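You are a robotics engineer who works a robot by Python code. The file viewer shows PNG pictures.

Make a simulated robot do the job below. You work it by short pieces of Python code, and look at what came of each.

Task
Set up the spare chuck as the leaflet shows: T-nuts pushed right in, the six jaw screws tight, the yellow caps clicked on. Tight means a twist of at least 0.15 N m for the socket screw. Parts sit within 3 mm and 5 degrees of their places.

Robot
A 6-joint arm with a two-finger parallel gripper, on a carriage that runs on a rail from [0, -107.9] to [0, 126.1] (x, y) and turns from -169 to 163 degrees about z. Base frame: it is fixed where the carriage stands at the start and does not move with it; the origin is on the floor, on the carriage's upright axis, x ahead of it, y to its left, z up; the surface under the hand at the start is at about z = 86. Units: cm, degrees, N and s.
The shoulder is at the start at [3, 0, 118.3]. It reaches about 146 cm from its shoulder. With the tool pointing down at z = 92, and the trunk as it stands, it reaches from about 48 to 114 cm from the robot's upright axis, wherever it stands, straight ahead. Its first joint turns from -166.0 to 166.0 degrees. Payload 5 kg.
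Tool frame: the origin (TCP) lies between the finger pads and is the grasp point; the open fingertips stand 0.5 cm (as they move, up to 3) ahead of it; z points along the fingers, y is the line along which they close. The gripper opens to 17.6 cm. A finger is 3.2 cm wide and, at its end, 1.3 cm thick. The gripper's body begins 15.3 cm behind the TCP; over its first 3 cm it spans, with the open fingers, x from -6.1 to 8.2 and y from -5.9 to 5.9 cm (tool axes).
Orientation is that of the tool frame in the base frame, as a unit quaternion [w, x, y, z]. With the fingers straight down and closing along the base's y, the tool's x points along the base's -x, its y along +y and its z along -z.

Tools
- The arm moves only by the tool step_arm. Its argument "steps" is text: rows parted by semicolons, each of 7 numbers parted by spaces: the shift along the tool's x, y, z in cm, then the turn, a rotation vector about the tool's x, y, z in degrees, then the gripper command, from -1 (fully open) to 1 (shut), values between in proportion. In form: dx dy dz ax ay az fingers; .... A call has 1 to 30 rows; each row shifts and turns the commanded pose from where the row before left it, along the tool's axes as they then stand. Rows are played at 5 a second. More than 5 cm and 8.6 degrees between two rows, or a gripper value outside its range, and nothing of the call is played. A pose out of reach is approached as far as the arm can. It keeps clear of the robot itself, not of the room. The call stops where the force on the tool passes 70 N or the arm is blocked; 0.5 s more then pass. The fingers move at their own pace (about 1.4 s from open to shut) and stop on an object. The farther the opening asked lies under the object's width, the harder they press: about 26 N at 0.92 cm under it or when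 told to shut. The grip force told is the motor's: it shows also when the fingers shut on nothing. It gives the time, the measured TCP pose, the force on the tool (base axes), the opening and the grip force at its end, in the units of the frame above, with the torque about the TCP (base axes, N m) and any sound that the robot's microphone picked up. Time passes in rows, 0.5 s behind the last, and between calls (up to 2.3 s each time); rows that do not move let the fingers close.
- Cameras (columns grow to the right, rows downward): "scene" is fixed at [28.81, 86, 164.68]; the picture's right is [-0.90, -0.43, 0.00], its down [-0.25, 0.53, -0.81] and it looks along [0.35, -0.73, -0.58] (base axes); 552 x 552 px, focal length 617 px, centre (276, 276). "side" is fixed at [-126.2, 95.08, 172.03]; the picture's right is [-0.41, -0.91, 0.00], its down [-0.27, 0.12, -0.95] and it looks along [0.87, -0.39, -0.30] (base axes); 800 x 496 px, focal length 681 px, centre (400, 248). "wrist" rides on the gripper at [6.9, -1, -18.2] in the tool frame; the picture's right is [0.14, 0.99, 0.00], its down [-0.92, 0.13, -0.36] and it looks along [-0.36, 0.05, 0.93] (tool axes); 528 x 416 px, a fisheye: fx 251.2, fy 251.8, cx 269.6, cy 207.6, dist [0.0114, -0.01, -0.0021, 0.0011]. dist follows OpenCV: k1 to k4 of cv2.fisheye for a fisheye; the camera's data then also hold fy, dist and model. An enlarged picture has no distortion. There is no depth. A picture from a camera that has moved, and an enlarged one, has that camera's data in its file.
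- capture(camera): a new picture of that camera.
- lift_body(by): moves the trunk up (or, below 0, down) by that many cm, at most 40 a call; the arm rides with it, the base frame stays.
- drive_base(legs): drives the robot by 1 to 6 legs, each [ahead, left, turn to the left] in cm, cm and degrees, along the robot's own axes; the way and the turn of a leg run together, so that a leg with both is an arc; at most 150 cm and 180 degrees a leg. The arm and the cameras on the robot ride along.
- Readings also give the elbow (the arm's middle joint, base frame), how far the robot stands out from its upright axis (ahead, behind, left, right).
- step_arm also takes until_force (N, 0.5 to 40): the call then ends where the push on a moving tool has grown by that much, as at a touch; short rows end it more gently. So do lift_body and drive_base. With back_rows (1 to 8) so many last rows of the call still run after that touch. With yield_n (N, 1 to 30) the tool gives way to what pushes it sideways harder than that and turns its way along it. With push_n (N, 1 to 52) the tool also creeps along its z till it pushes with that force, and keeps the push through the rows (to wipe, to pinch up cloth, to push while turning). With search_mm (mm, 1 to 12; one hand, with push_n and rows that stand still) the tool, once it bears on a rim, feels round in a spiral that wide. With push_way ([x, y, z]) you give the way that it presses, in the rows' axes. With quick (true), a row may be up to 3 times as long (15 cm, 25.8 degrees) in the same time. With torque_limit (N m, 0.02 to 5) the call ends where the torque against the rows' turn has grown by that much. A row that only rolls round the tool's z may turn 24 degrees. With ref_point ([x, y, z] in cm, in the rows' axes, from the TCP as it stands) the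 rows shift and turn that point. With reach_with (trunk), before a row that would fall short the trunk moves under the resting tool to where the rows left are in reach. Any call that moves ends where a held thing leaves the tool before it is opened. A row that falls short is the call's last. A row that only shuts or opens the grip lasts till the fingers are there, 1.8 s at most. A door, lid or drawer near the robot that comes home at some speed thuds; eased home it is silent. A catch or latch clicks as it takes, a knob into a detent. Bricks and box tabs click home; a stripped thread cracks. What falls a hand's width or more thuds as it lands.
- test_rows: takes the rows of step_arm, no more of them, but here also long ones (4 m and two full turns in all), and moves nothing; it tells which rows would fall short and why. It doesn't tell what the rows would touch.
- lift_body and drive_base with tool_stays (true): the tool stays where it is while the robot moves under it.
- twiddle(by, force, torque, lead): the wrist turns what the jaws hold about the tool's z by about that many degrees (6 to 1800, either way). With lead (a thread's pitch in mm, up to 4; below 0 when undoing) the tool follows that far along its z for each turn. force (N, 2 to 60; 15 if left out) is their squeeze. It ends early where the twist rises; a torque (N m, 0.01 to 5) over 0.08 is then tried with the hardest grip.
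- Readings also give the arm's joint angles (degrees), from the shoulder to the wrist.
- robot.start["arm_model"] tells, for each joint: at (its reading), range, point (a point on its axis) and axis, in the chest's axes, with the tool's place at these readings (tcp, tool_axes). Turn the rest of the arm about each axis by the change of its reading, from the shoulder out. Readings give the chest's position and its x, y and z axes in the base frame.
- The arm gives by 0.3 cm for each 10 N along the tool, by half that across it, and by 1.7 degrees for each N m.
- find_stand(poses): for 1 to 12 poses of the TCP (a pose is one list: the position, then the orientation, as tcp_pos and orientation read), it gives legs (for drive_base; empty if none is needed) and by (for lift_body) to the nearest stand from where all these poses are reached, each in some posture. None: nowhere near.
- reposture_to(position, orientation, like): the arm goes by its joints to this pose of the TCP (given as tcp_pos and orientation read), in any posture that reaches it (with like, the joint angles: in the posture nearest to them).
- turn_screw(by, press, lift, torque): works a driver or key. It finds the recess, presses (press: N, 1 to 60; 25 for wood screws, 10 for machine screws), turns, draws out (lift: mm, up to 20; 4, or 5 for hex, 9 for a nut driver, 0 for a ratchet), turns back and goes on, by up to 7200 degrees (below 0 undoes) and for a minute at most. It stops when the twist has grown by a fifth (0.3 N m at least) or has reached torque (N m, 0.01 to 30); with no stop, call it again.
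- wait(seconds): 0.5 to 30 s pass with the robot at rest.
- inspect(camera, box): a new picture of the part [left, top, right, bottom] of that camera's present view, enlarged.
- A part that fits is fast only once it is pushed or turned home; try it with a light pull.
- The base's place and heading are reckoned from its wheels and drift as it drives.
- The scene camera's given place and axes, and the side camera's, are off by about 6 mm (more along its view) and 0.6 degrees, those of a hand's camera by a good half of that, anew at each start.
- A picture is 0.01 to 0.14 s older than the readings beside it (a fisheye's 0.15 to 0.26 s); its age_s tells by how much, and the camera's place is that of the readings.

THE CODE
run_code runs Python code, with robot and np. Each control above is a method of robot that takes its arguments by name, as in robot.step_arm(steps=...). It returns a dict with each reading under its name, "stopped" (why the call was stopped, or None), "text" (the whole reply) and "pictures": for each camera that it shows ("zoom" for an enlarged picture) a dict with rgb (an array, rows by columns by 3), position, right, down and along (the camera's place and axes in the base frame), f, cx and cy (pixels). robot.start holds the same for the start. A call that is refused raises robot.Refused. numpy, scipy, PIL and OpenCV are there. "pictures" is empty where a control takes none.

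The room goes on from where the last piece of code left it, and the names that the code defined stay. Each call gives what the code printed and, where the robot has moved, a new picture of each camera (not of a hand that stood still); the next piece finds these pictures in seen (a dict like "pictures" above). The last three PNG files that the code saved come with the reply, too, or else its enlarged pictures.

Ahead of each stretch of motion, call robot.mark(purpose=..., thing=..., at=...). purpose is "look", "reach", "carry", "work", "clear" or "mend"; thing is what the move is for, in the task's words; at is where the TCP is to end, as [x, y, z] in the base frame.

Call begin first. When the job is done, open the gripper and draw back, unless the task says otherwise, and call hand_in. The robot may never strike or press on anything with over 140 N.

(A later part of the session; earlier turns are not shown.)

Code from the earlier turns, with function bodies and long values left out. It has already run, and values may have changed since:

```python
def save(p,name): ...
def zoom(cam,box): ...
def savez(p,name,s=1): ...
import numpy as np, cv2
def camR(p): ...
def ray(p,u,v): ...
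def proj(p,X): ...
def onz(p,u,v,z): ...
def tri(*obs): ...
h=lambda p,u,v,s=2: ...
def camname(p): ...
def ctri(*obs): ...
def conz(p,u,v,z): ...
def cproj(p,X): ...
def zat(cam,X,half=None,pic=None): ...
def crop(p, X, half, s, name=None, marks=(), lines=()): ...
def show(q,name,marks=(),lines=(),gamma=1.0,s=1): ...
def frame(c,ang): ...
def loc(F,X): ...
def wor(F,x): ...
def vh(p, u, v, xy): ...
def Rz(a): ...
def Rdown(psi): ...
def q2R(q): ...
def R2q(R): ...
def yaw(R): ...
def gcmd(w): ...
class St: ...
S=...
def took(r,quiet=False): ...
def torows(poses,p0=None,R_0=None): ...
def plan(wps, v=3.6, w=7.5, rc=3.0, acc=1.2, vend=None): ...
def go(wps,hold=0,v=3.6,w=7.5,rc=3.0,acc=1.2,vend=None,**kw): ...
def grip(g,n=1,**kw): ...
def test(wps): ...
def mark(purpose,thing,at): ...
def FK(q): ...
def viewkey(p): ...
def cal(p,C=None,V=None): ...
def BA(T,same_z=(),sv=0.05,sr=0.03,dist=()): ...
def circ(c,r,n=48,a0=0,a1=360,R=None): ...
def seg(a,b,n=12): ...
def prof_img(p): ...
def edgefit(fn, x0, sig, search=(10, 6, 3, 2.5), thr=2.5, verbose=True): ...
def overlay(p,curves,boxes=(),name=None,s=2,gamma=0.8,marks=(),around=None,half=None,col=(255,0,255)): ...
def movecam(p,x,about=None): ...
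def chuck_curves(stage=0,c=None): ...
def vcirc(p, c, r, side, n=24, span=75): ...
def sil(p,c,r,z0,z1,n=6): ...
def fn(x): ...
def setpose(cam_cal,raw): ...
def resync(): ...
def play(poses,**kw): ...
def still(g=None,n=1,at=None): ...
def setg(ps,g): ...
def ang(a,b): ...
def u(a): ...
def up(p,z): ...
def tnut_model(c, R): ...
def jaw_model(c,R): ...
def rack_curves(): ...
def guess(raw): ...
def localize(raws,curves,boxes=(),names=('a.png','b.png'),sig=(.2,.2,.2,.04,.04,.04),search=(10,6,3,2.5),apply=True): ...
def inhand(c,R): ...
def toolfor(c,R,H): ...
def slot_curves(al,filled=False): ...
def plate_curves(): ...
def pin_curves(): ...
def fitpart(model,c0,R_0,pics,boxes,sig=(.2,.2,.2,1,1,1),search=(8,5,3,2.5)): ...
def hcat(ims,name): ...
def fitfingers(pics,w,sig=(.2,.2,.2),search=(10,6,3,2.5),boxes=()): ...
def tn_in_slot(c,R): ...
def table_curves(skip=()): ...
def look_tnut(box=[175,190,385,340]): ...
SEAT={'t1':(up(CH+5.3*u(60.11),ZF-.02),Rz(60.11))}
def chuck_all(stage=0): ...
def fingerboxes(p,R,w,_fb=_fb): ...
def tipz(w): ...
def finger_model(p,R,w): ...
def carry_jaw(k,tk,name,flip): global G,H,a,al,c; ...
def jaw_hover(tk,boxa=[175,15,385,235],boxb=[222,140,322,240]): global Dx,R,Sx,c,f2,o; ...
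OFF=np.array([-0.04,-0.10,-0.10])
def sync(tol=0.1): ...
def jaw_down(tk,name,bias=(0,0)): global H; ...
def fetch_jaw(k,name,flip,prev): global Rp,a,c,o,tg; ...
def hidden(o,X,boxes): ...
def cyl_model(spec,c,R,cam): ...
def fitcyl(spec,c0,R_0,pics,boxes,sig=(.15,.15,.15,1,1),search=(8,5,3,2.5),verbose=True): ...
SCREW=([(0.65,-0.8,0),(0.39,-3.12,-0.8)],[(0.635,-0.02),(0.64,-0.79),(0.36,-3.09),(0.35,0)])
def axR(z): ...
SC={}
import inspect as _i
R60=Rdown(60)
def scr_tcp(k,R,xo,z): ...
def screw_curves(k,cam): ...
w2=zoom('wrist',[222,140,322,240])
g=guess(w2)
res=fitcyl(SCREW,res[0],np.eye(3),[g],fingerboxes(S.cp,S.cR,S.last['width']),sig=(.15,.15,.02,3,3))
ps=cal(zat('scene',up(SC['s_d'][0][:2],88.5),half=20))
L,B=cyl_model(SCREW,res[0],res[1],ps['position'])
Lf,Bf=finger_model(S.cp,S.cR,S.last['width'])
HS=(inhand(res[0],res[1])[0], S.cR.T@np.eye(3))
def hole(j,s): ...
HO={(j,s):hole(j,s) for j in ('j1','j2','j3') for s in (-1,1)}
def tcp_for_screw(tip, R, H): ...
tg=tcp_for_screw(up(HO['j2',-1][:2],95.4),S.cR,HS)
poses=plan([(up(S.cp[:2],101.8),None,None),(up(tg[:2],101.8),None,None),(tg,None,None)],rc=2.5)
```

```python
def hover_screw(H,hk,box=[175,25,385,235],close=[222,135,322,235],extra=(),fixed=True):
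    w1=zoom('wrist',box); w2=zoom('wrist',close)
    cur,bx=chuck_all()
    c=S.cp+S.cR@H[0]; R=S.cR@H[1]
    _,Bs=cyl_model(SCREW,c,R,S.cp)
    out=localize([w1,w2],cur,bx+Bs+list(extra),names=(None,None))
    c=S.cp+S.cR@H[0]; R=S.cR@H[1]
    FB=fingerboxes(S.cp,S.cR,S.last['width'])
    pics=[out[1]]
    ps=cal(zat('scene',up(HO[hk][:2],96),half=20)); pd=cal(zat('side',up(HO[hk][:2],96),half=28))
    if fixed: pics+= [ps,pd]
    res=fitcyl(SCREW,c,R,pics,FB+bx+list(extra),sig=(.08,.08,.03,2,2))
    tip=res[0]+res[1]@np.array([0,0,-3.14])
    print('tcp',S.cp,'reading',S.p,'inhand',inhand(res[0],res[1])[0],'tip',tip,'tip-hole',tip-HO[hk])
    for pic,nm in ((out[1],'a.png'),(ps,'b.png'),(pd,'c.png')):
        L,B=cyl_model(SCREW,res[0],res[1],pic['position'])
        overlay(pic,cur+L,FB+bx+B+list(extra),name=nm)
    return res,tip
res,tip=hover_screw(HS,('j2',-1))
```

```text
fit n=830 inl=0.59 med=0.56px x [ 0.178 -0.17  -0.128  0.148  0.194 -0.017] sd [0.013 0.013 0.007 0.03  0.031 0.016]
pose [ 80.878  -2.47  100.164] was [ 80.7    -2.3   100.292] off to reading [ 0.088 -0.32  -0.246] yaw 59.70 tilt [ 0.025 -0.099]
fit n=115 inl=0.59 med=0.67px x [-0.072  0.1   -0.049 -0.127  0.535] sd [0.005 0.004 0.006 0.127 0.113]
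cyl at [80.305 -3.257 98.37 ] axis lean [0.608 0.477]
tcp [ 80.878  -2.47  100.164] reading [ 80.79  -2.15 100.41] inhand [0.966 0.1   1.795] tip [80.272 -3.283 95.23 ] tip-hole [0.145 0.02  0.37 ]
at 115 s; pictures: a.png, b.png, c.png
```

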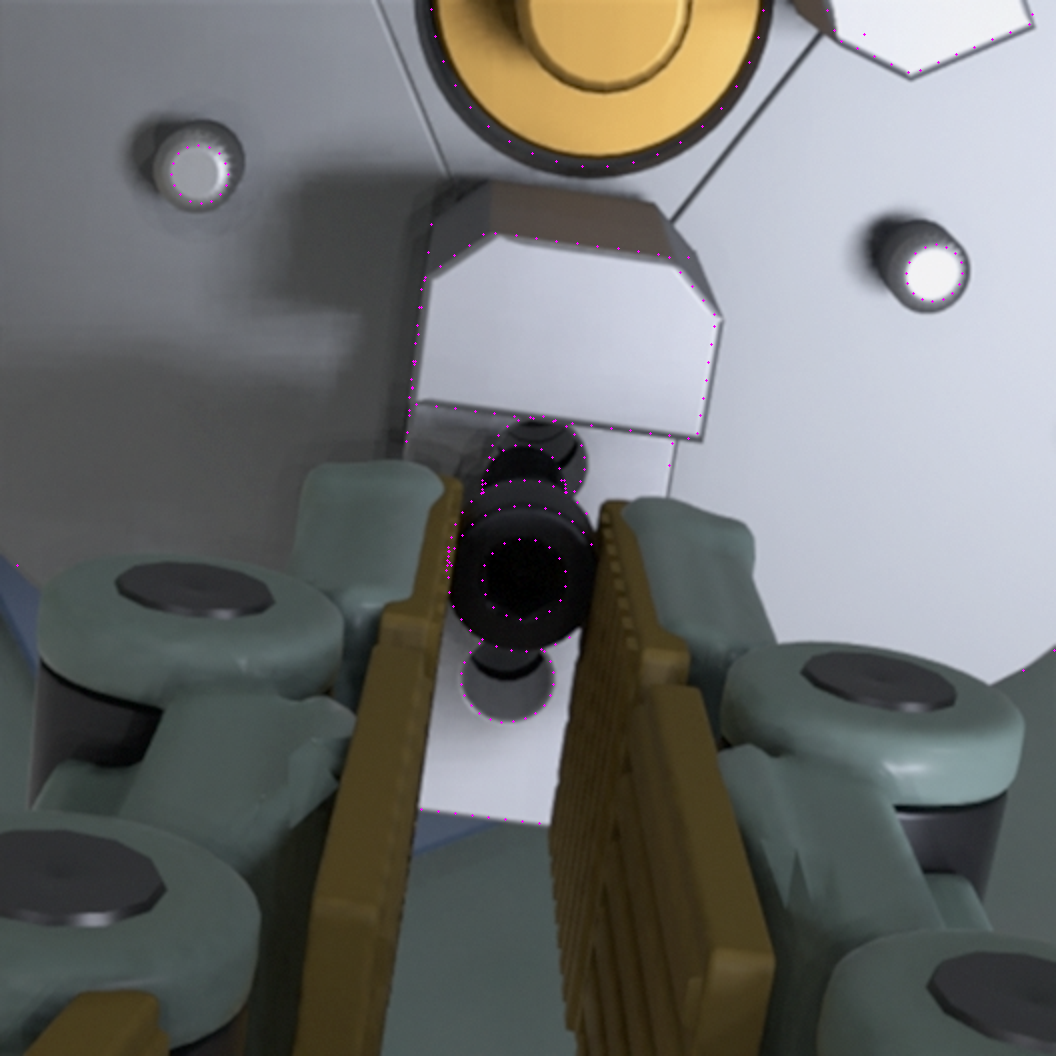

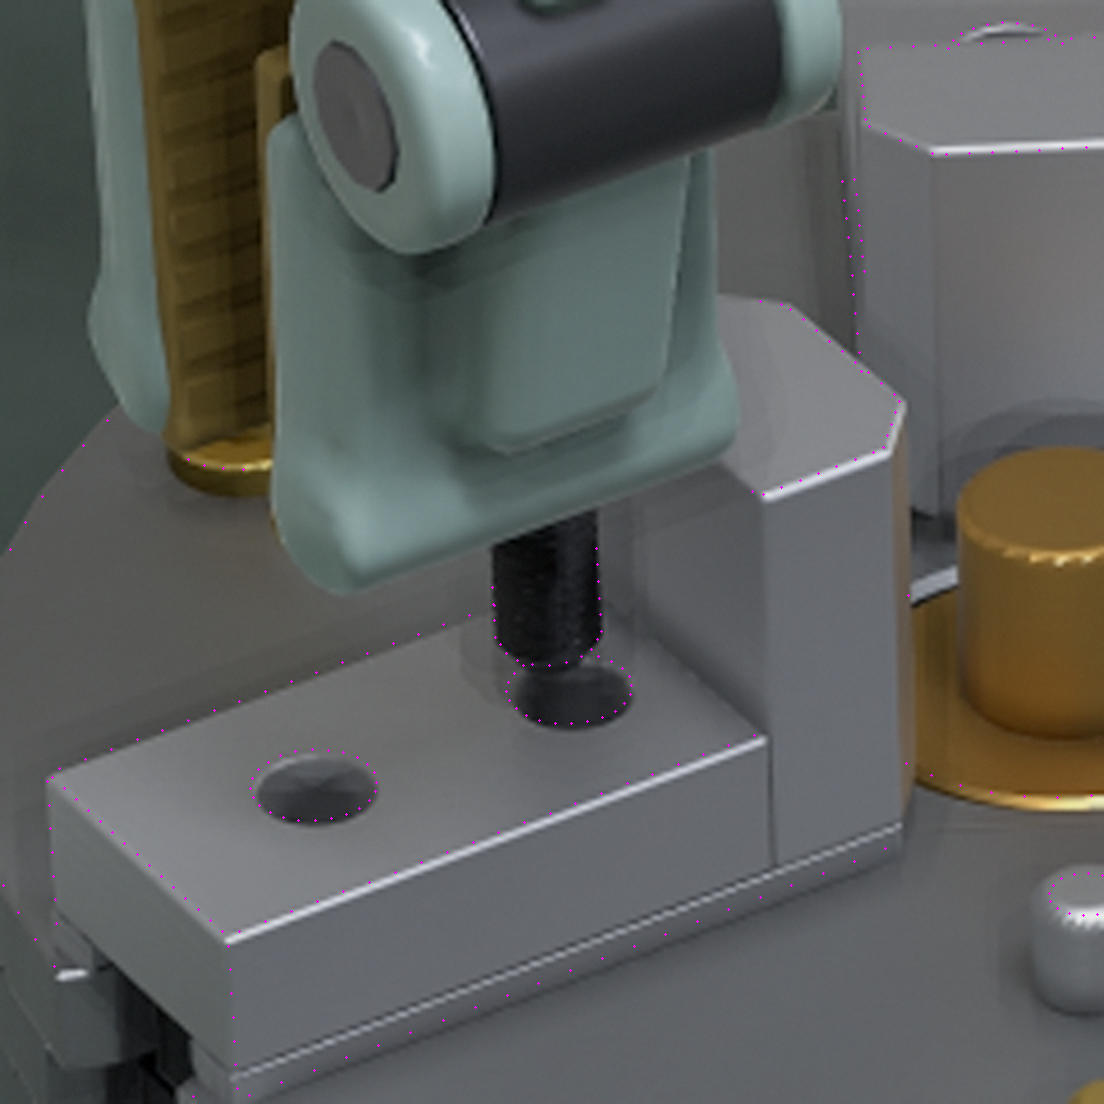

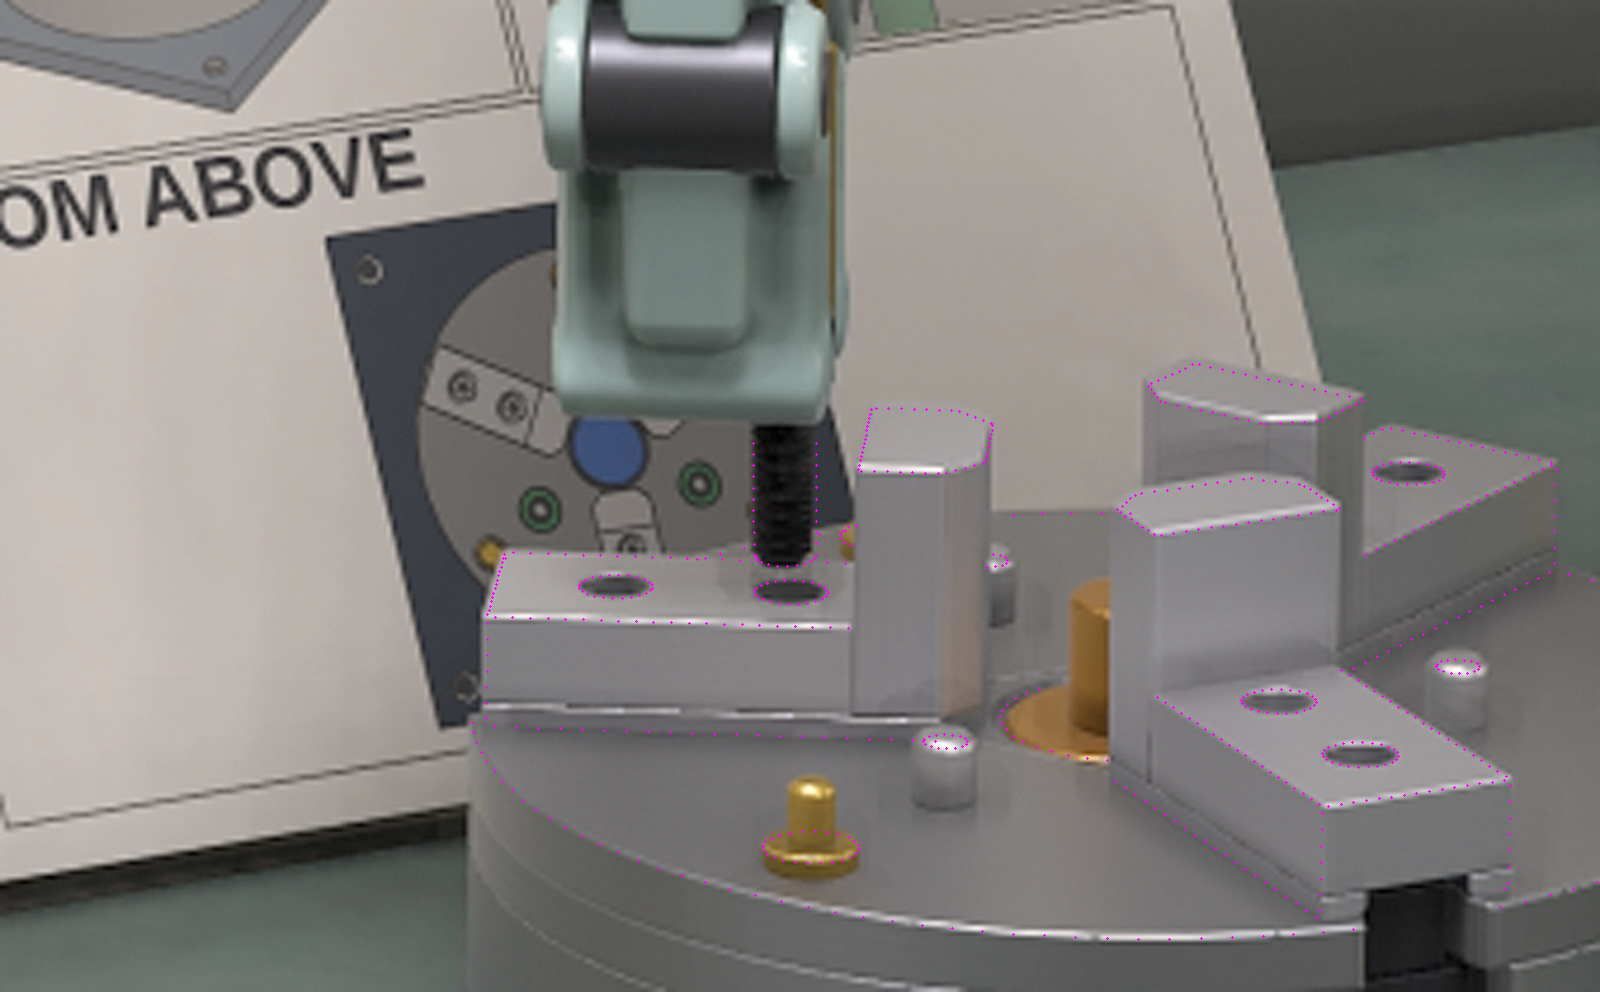

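```python
HS=inhand(res[0],res[1])
d=HO['j2',-1]-tip
tg=S.cp+np.array([d[0],d[1],-0.22]); mark('carry','screw',tg)
r=play([(tg,S.cR,1.0)]+still(n=2,at=(tg,S.cR,1.0)))
res,tip=hover_screw(HS,('j2',-1))
```

```text
t=115.3 p [ 80.41  -2.16 100.13] yaw 59.90 tilt 0.11 F [0.2, 0.4, 0.5] M [0.05, -0.01, -0.02] w 1.27 gf 25.7 q7 -61.4 | stop: None | mean force: [-0.02, -0.11, -0.37] joints allow a turn about the tool's z of: [230.0, -110.0]
fit n=838 inl=0.58 med=0.67px x [-0.09   0.114  0.067  0.132  0.192 -0.047] sd [0.013 0.013 0.007 0.03  0.031 0.016]
pose [ 80.643  -2.376 100.011] was [80.733 -2.49  99.944] off to reading [ 0.233 -0.216 -0.119] yaw 59.76 tilt [ 0.052 -0.142]
fit n=110 inl=0.66 med=0.49px x [ 0.001  0.001 -0.025 -0.349 -0.139] sd [0.005 0.004 0.005 0.123 0.111]
cyl at [80.073 -3.163 98.192] axis lean [0.442 0.869]
tcp [ 80.643  -2.376 100.011] reading [ 80.41  -2.16 100.13] inhand [0.964 0.1   1.82 ] tip [80.048 -3.211 95.052] tip-hole [-0.078  0.092  0.192]
at 115 s; pictures: scene, wrist, side, a.png, b.png, c.png
```

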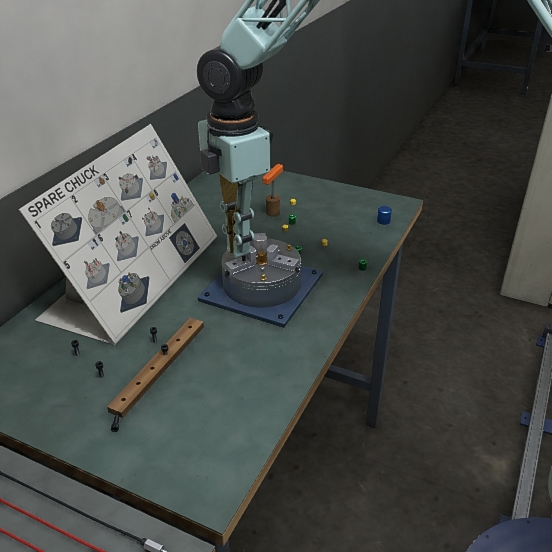

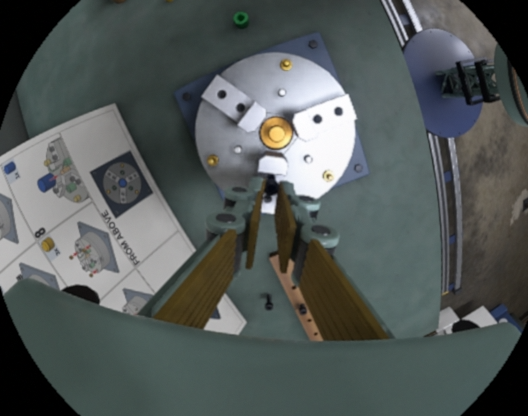

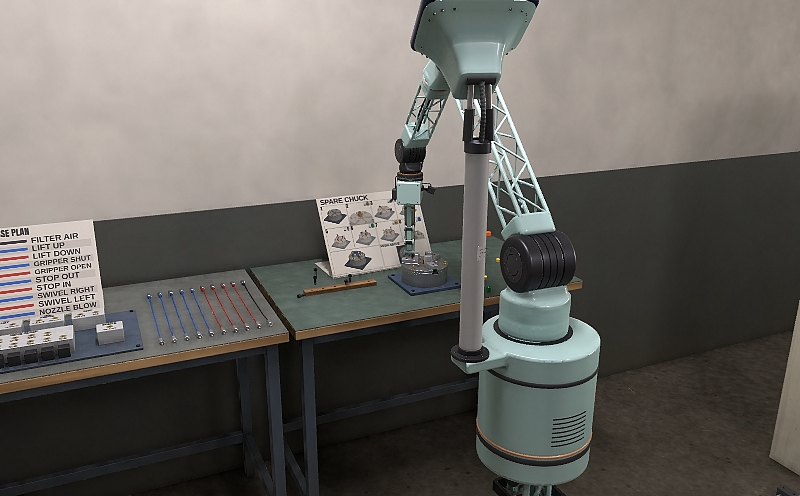

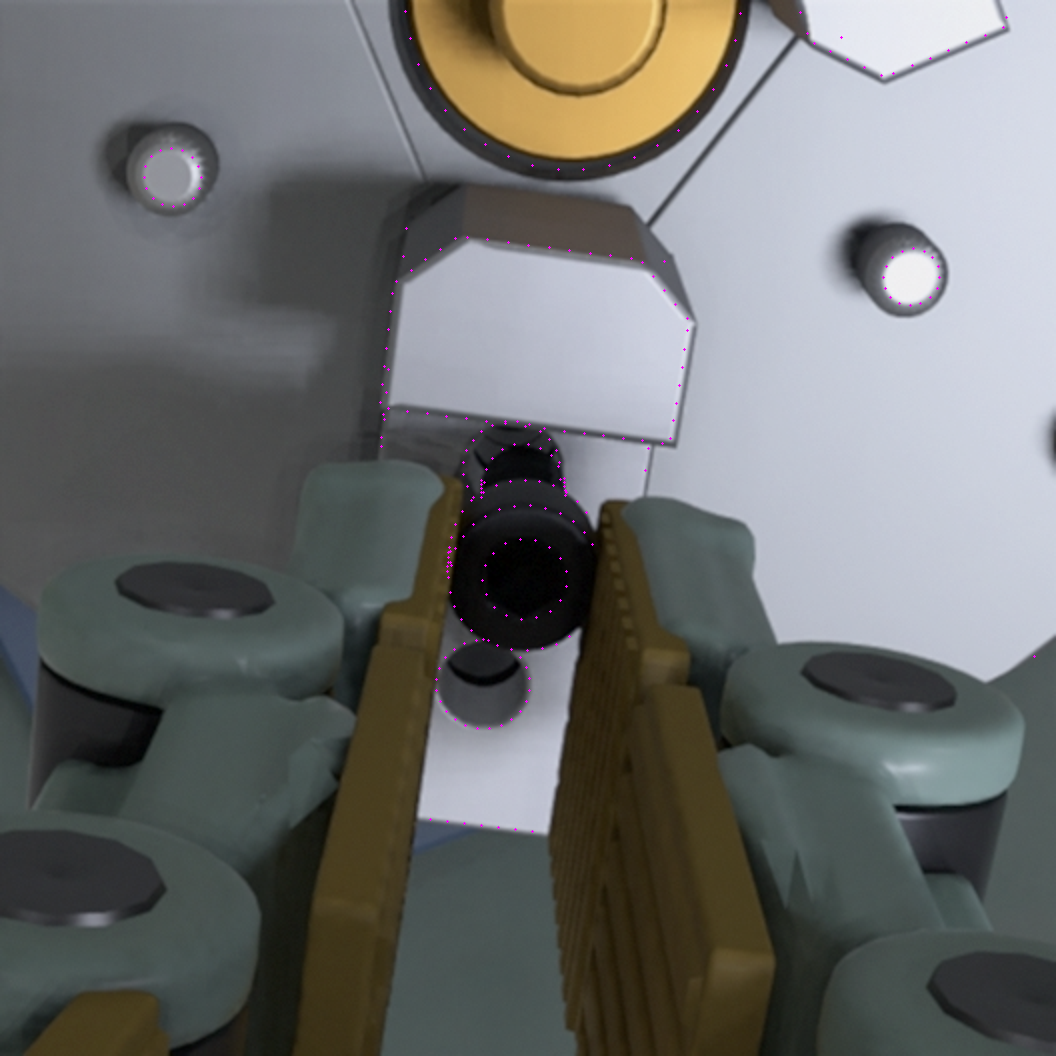

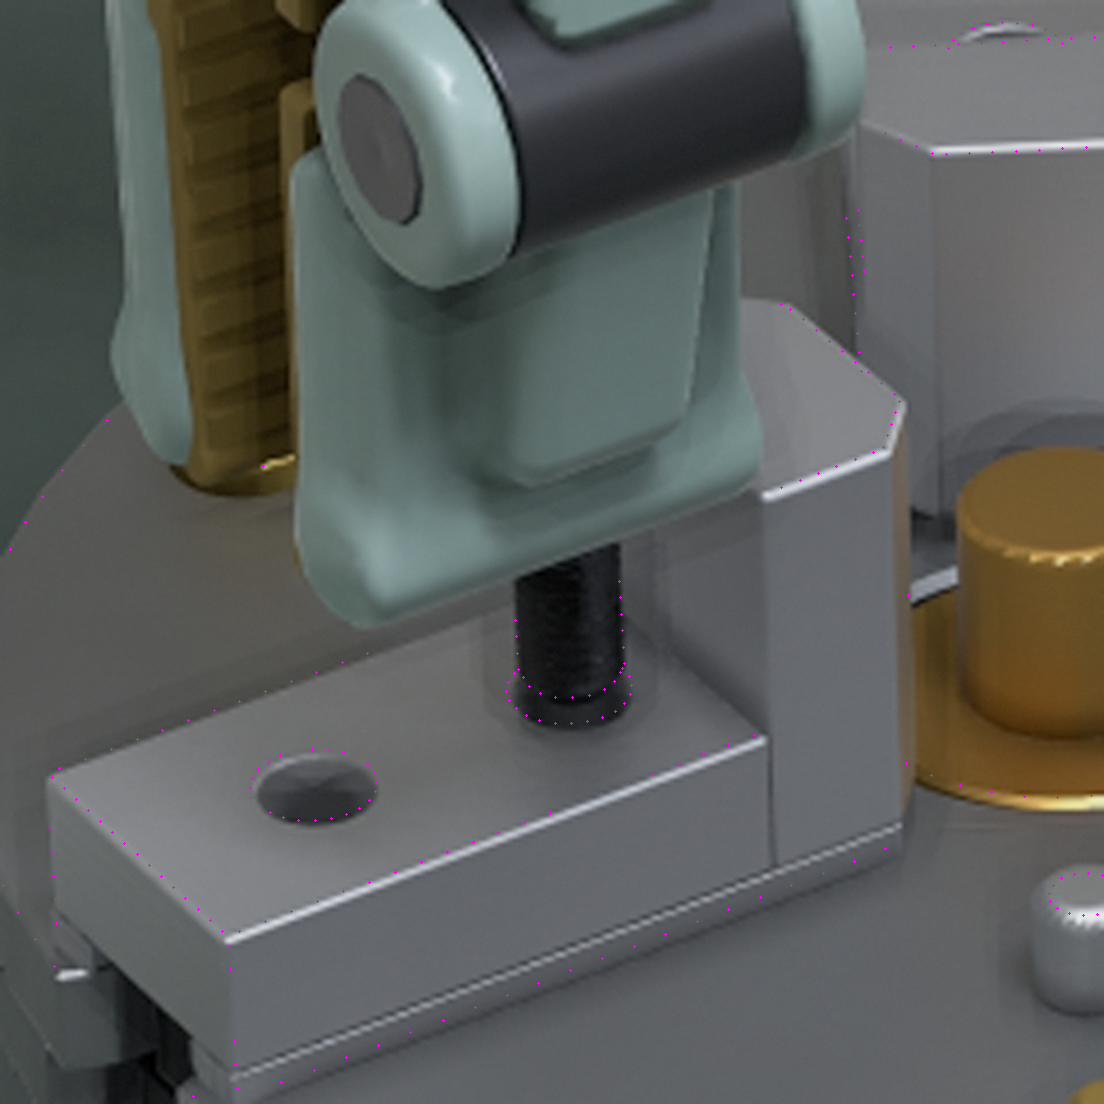

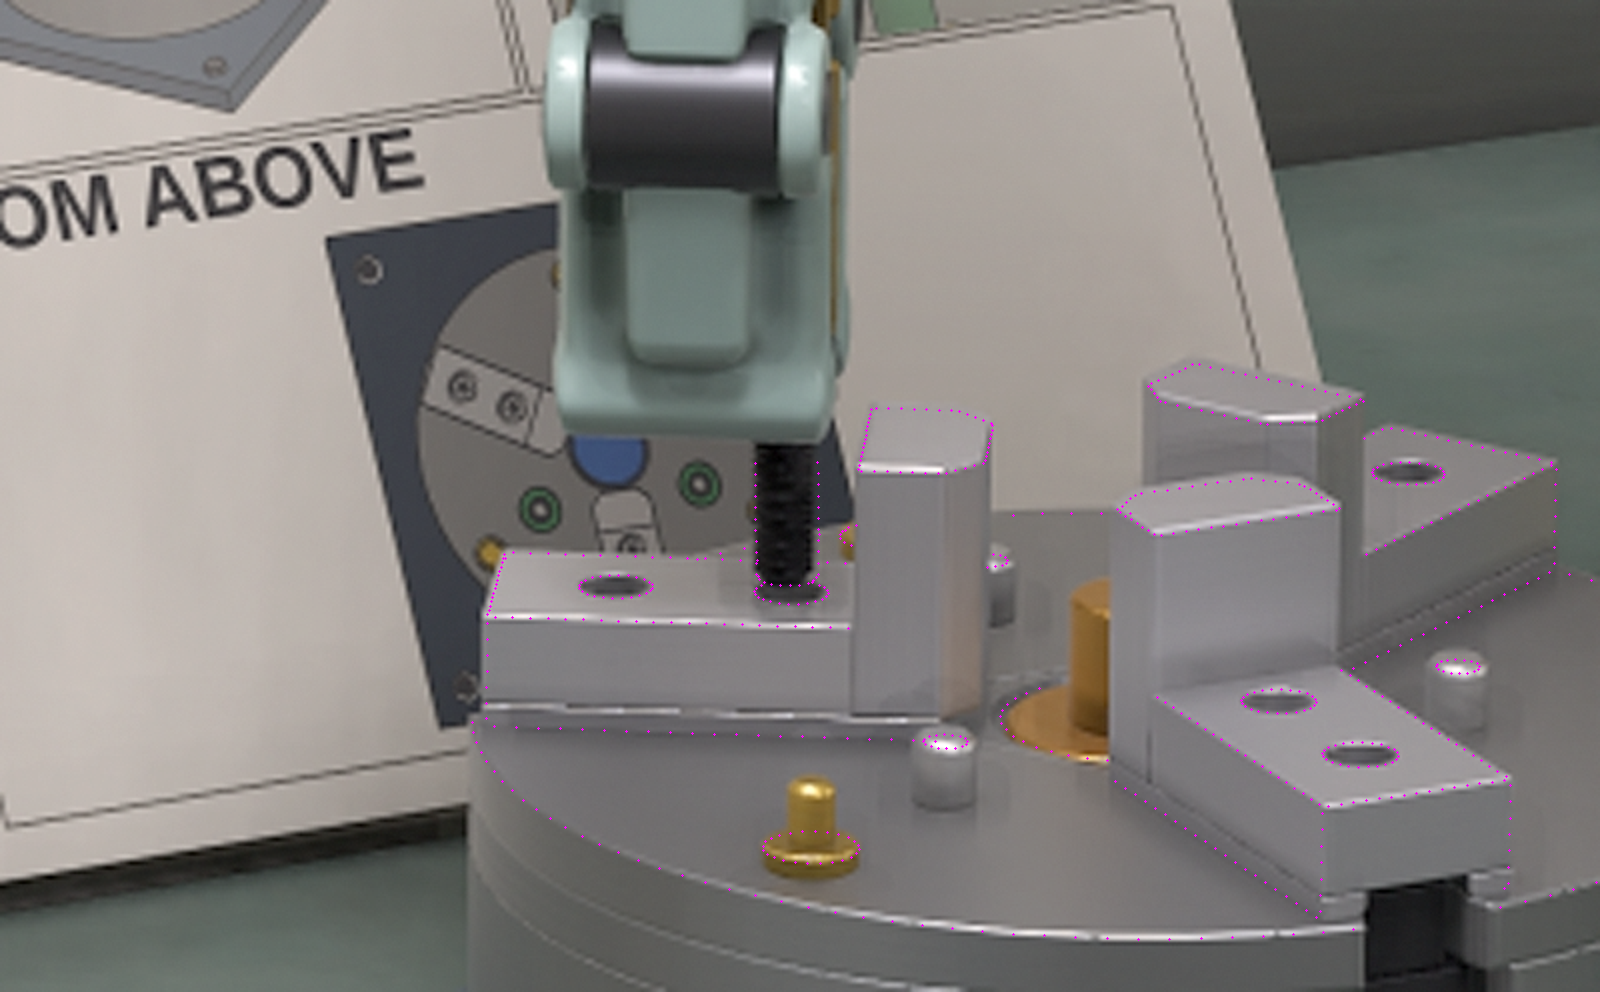

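```python
HS=inhand(res[0],res[1])
p1=S.cp+np.array([0.05,-0.09,-0.08]); zt0=tip[2]; z0=S.cp[2]
zend=z0-(zt0-93.0)
mark('carry','screw',up(p1[:2],z0-(zt0-93.5)))
poses=[(p1,S.cR,1.0)]+[(up(p1[:2],z),S.cR,1.0) for z in np.linspace(p1[2],zend,8)[1:]]
r=play(poses,until_force=4.0)
print(r['text'][-400:])
sync()
ps=cal(zat('scene',up(HO['j2',-1][:2],96),half=20)); savez(ps,'b.png',2)
savez(zoom('wrist',[222,135,322,235]),'a.png',2)
print('tip z',S.p[2]+OFF[2]-4.93)
```

```text
t=117.4 p [80.47 -2.2  98.68] yaw 59.85 tilt 0.26 F [0.8, -0.8, 0.3] M [-0.02, -0.01, 0.02] w 1.27 gf 26.2 q7 -61.2 | stop: stopped in row 8: the force on the tool changed by as much as was asked; the commanded pose now lies on the row's line, as far along as the tool got | joints allow a turn about the tool's z of: [230.0, -110.0] stopped in row 8: the force on the tool changed by as much as was asked; the commanded pose now lies on the row's line, as far along as the tool got
  now at [80.693 -2.466 98.561]
ool's z of: [230.0, -110.0]
trunk travel left (down, up): [-15.0, 20.0]
robot x, y, heading: [-0.17, 0.31, -0.0]
stands out: [87.5, 24.7, 149.1, 130.9]
chest position: [0.04, 0.11, 118.2]
chest axes: [[1.0, 0.0, 0.0], [0.0, 1.0, 0.0], [0.0, 0.0, 1.0]]
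stopped in row 8: the force on the tool changed by as much as was asked; the commanded pose now lies on the row's line, as far along as the tool got
tip z 93.65
at 117 s; pictures: scene, wrist, side, b.png, a.png
```

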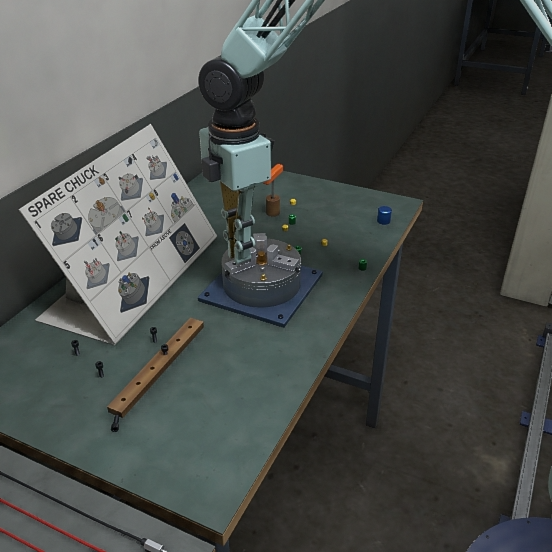

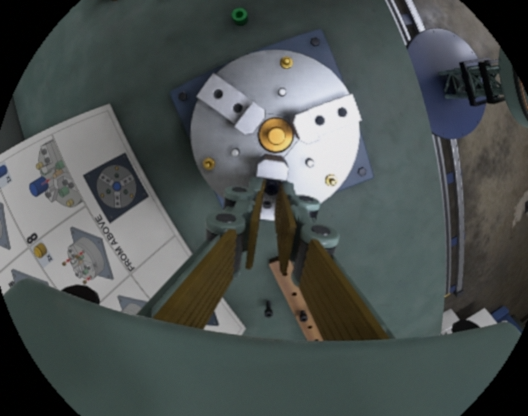

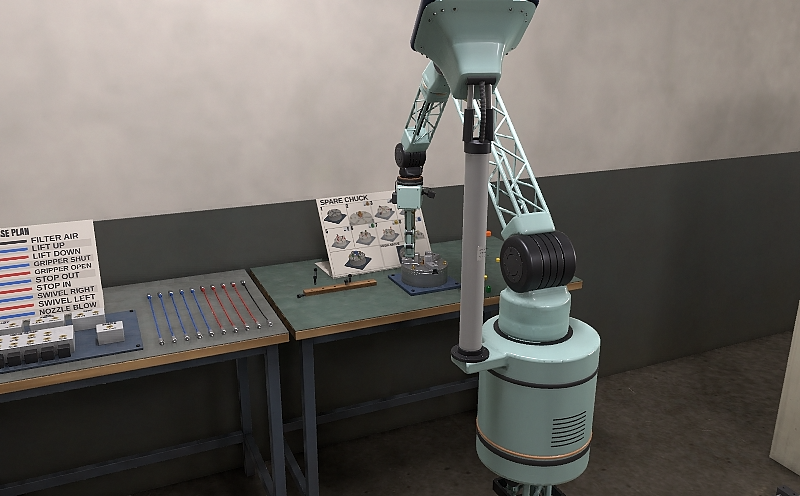

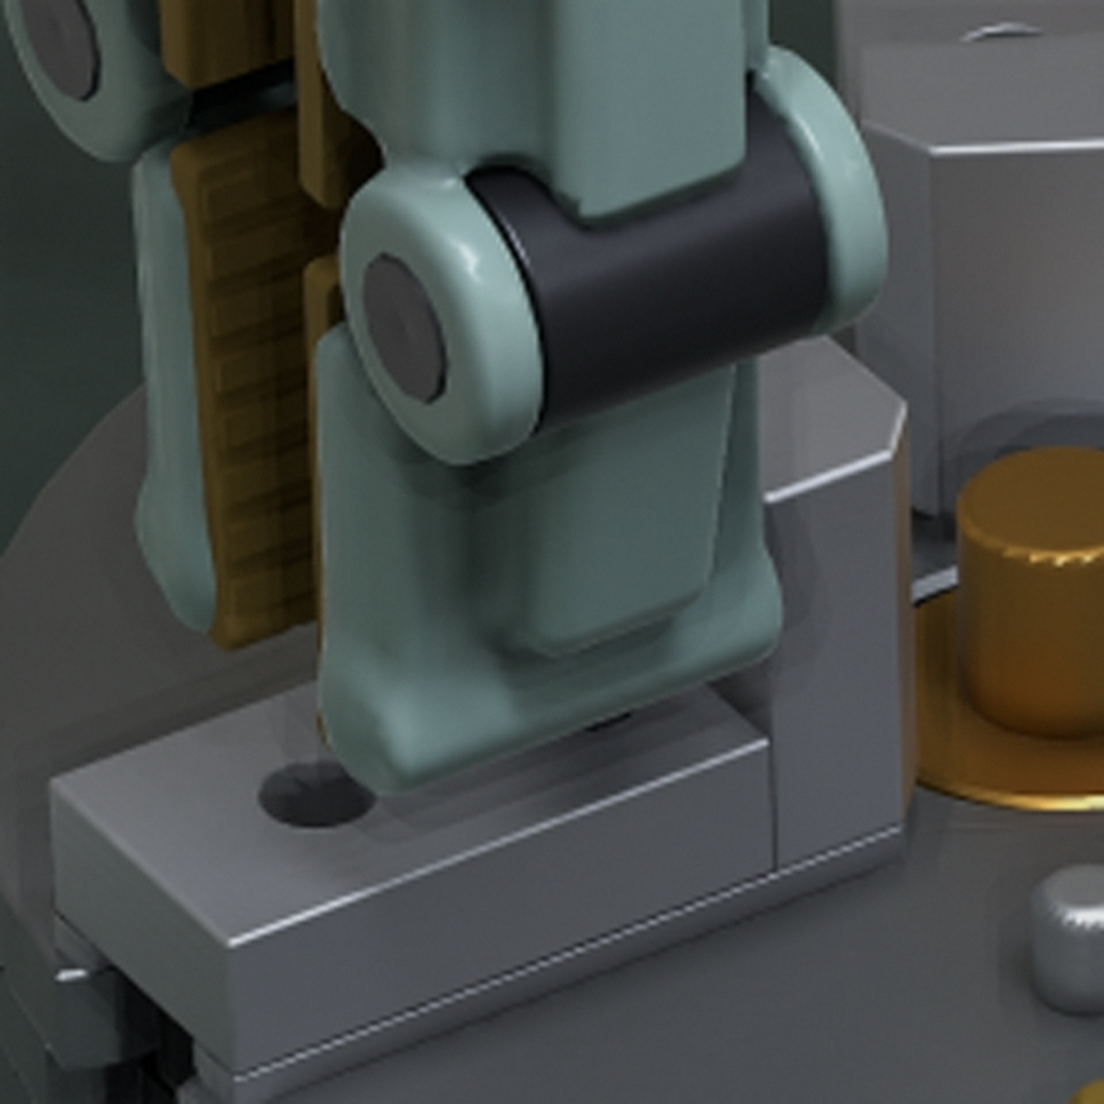

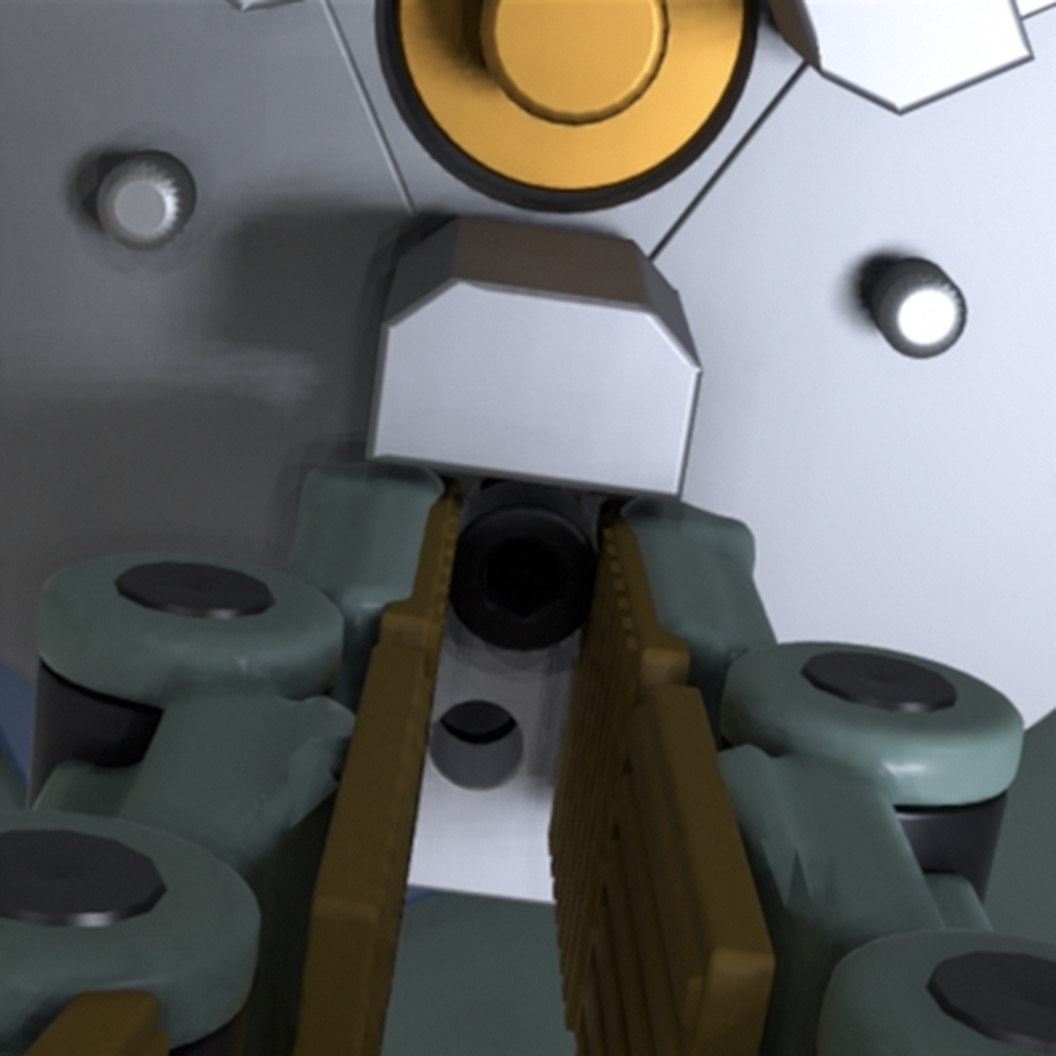

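```python
W0=2.5
def release_to(tg,R,g,wrel=W0,zc=101.8,zc2=None,thing='screw',nxt='screw',via=(),v=3.6):
    mark('clear',thing,up(S.cp[:2],zc))
    grip(gcmd(wrel),n=1); sync()
    mark('reach',nxt,tg)
    p0=S.cp.copy()
    poses=plan([(up(p0[:2],zc),None,None)]+list(via)+[(up(tg[:2],zc2 or zc-2),R,g),(tg,R,g)],rc=2.5,v=v)
    print(len(poses),[tuple(q[0].round(1).tolist()) for q in poses[:5]])
    r=play(poses+still(n=3,at=poses[-1])); sync(); return r
tg=scr_tcp('s_a',R60,1.0,94.2)
r=release_to(tg,R60,gcmd(W0))
def look_pick(k,box=[222,130,322,230],name='a.png',spec=None,store=None):
    spec=spec or SCREW; store=store if store is not None else SC
    g=guess(zoom('wrist',box)); FB=fingerboxes(S.cp,S.cR,S.last['width'])
    res=fitcyl(spec,store[k][0],np.eye(3),[g],FB,sig=(.25,.25,.01,.01,.01),search=(16,10,5,3,2.5))
    overlay(*res[2][0],name=name,s=1)
    h=inhand(res[0],res[1])[0]; print('in hand',h); return res[0]
c=look_pick('s_a')
savez(zat('scene',up(HO['j2',-1][:2],95.5),half=20),'b.png',1.5)
savez(zat('side',up(HO['j2',-1][:2],95.5),half=28),'c.png',1.2)
```

```text
t=117.9 p [80.33 -2.18 98.65] yaw 59.85 tilt 0.34 F [-0.9, -0.5, 0.5] M [-0.01, -0.01, -0.01] w 2.47 gf 0.1 q7 -61.3 | stop: None | mean force: [0.39, -0.36, 0.7] joints allow a turn about the tool's z of: [230.0, -110.0]
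12 [(80.3, -2.4, 99.3), (80.5, -2.0, 100.8), (81.3, -0.2, 101.6), (82.6, 2.9, 101.3), (83.9, 5.9, 101.0)]
t=121.0 p [89.32 18.35 94.35] yaw 59.85 tilt 0.32 F [0.8, -0.1, -0.3] M [0.0, -0.02, 0.0] w 2.47 gf 0.0 q7 -48.1 | stop: None | mean force: [-0.15, -0.38, -0.7] joints allow a turn about the tool's z of: [220.0, -120.0]
fit n=85 inl=0.59 med=0.56px x [ 0.007 -0.026  0.002 -0.001  0.001] sd [0.002 0.004 0.01  0.01  0.01 ]
cyl at [88.627 17.247 89.178] axis lean [0.001 0.001]
in hand [1.154 0.036 5.016]
at 121 s; pictures: scene, wrist, side, a.png, b.png, c.png
```

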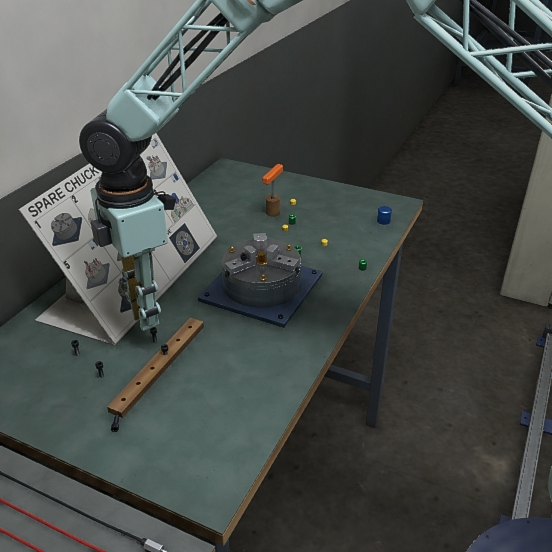

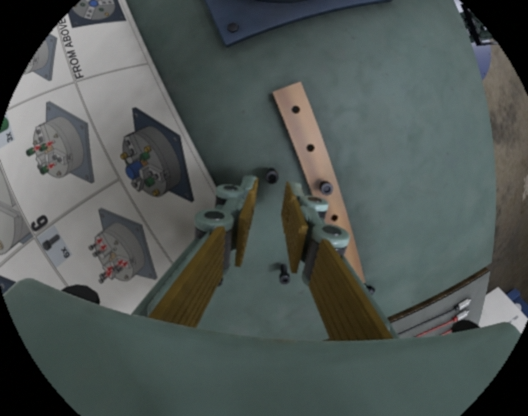

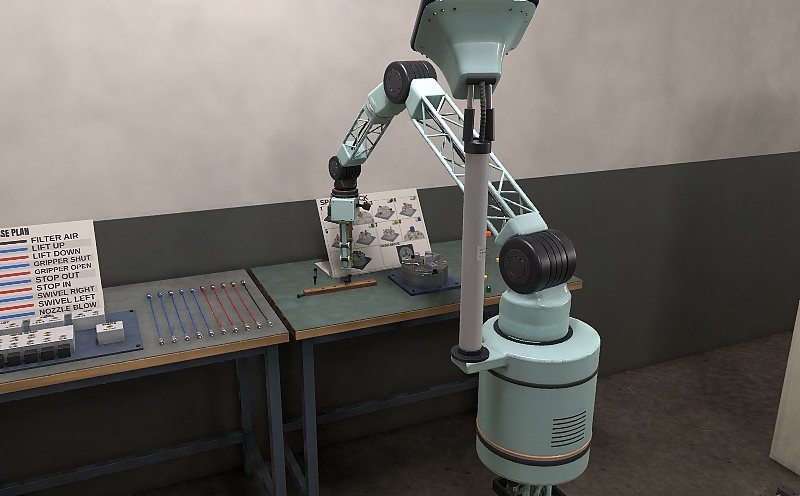

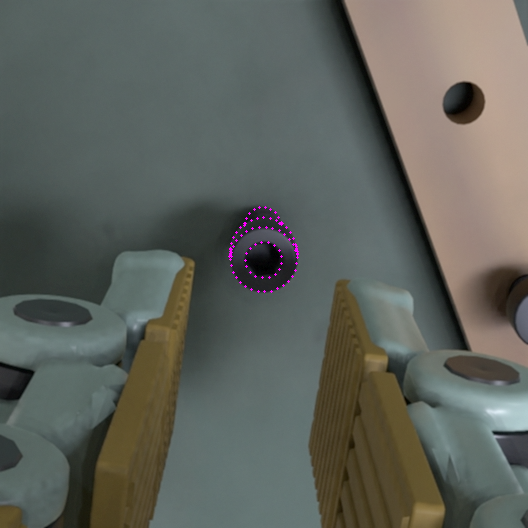

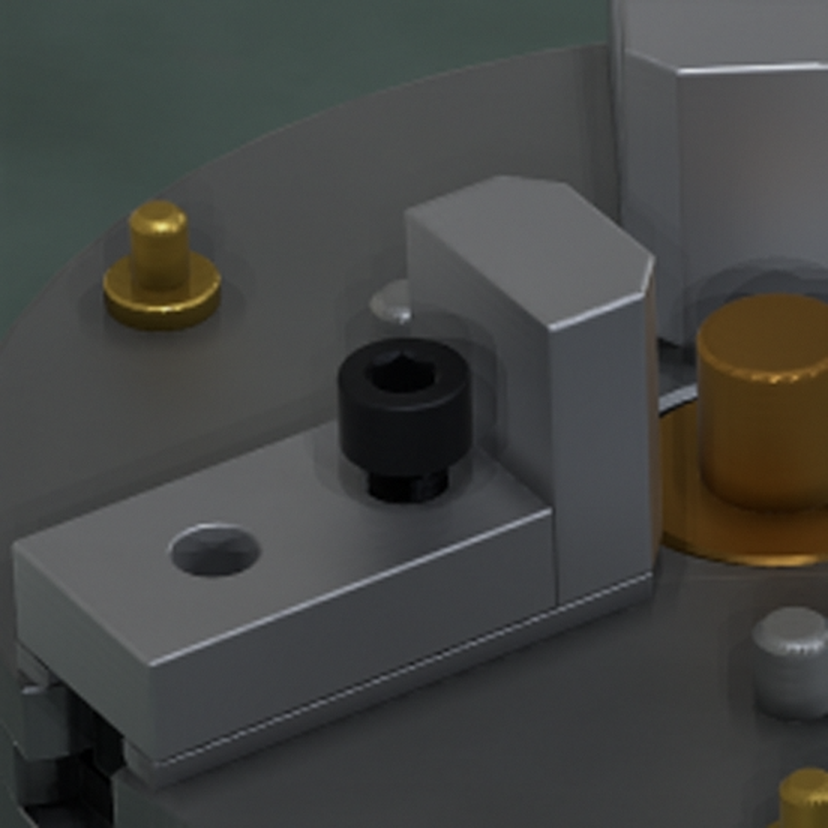

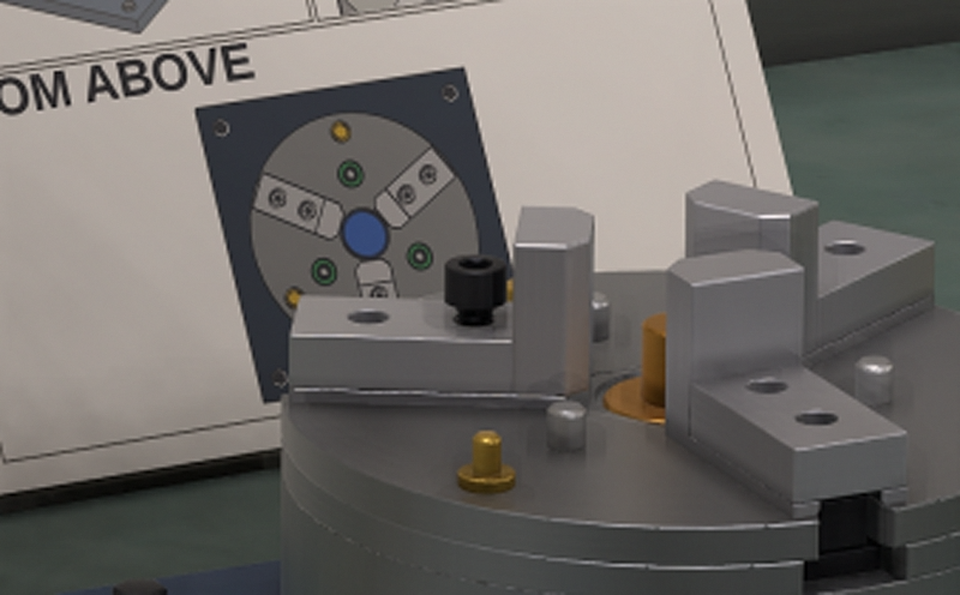

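```python
SC['s_a']=(c,np.eye(3))
def pick_screw(k,xo,z=90.95):
    c=SC[k][0]; R=S.cR
    d=(c[2]-z)/R[2,2]
    tg=c-R@np.array([xo,0,d]); tg[2]=z
    mark('reach','screw',tg)
    poses=plan([(tg,None,None)])
    play(poses+still(n=1,at=poses[-1])+still(g=1.0,n=2,at=poses[-1])); sync()
    g=guess(zoom('wrist',[222,140,322,240]))
    res=fitcyl(SCREW,c,np.eye(3),[g],fingerboxes(S.cp,S.cR,S.last['width']),sig=(.15,.15,.02,3,3))
    overlay(*res[2][0],name='a.png',s=1)
    H=inhand(res[0],res[1]); print('in hand',H[0],'axis',H[1][:,2]); return H
HS=pick_screw('s_a',1.0)
# first screw's rest pose
pics=[cal(zat('scene',up(HO['j2',-1][:2],95.5),half=20)),cal(zat('side',up(HO['j2',-1][:2],95.5),half=28))]
def refit_jaw(j,pics,boxes=()):
    c,R=SEAT[j]; out=fitpart(jaw_model,c,R,pics,list(boxes)); return out
HEAD=([(0.65,-0.8,0),(0.39,-1.25,-0.8)],[(0.635,-0.02),(0.64,-0.79),(0.35,0)])
cur,bx=chuck_all()
res=fitcyl(HEAD,up(HO['j2',-1][:2],96.2),np.eye(3),pics,bx,sig=(.1,.1,.3,2,2),search=(16,8,5,3,2.5))
overlay(*res[2][0],name='b.png',s=1.5)
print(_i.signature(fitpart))
```

```text
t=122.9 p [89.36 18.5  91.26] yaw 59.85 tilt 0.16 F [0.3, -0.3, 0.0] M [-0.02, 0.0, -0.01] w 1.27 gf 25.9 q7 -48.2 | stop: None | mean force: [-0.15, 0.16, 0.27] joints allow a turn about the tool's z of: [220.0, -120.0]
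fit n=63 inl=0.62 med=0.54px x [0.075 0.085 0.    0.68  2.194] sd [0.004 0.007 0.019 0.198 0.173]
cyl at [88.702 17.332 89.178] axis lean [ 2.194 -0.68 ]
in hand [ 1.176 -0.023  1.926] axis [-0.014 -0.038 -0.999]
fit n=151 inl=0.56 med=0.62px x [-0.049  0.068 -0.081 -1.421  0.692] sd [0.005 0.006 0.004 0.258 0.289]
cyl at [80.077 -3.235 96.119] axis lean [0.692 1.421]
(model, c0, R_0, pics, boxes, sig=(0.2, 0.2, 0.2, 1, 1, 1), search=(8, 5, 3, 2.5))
at 123 s; pictures: scene, wrist, side, a.png, b.png
```

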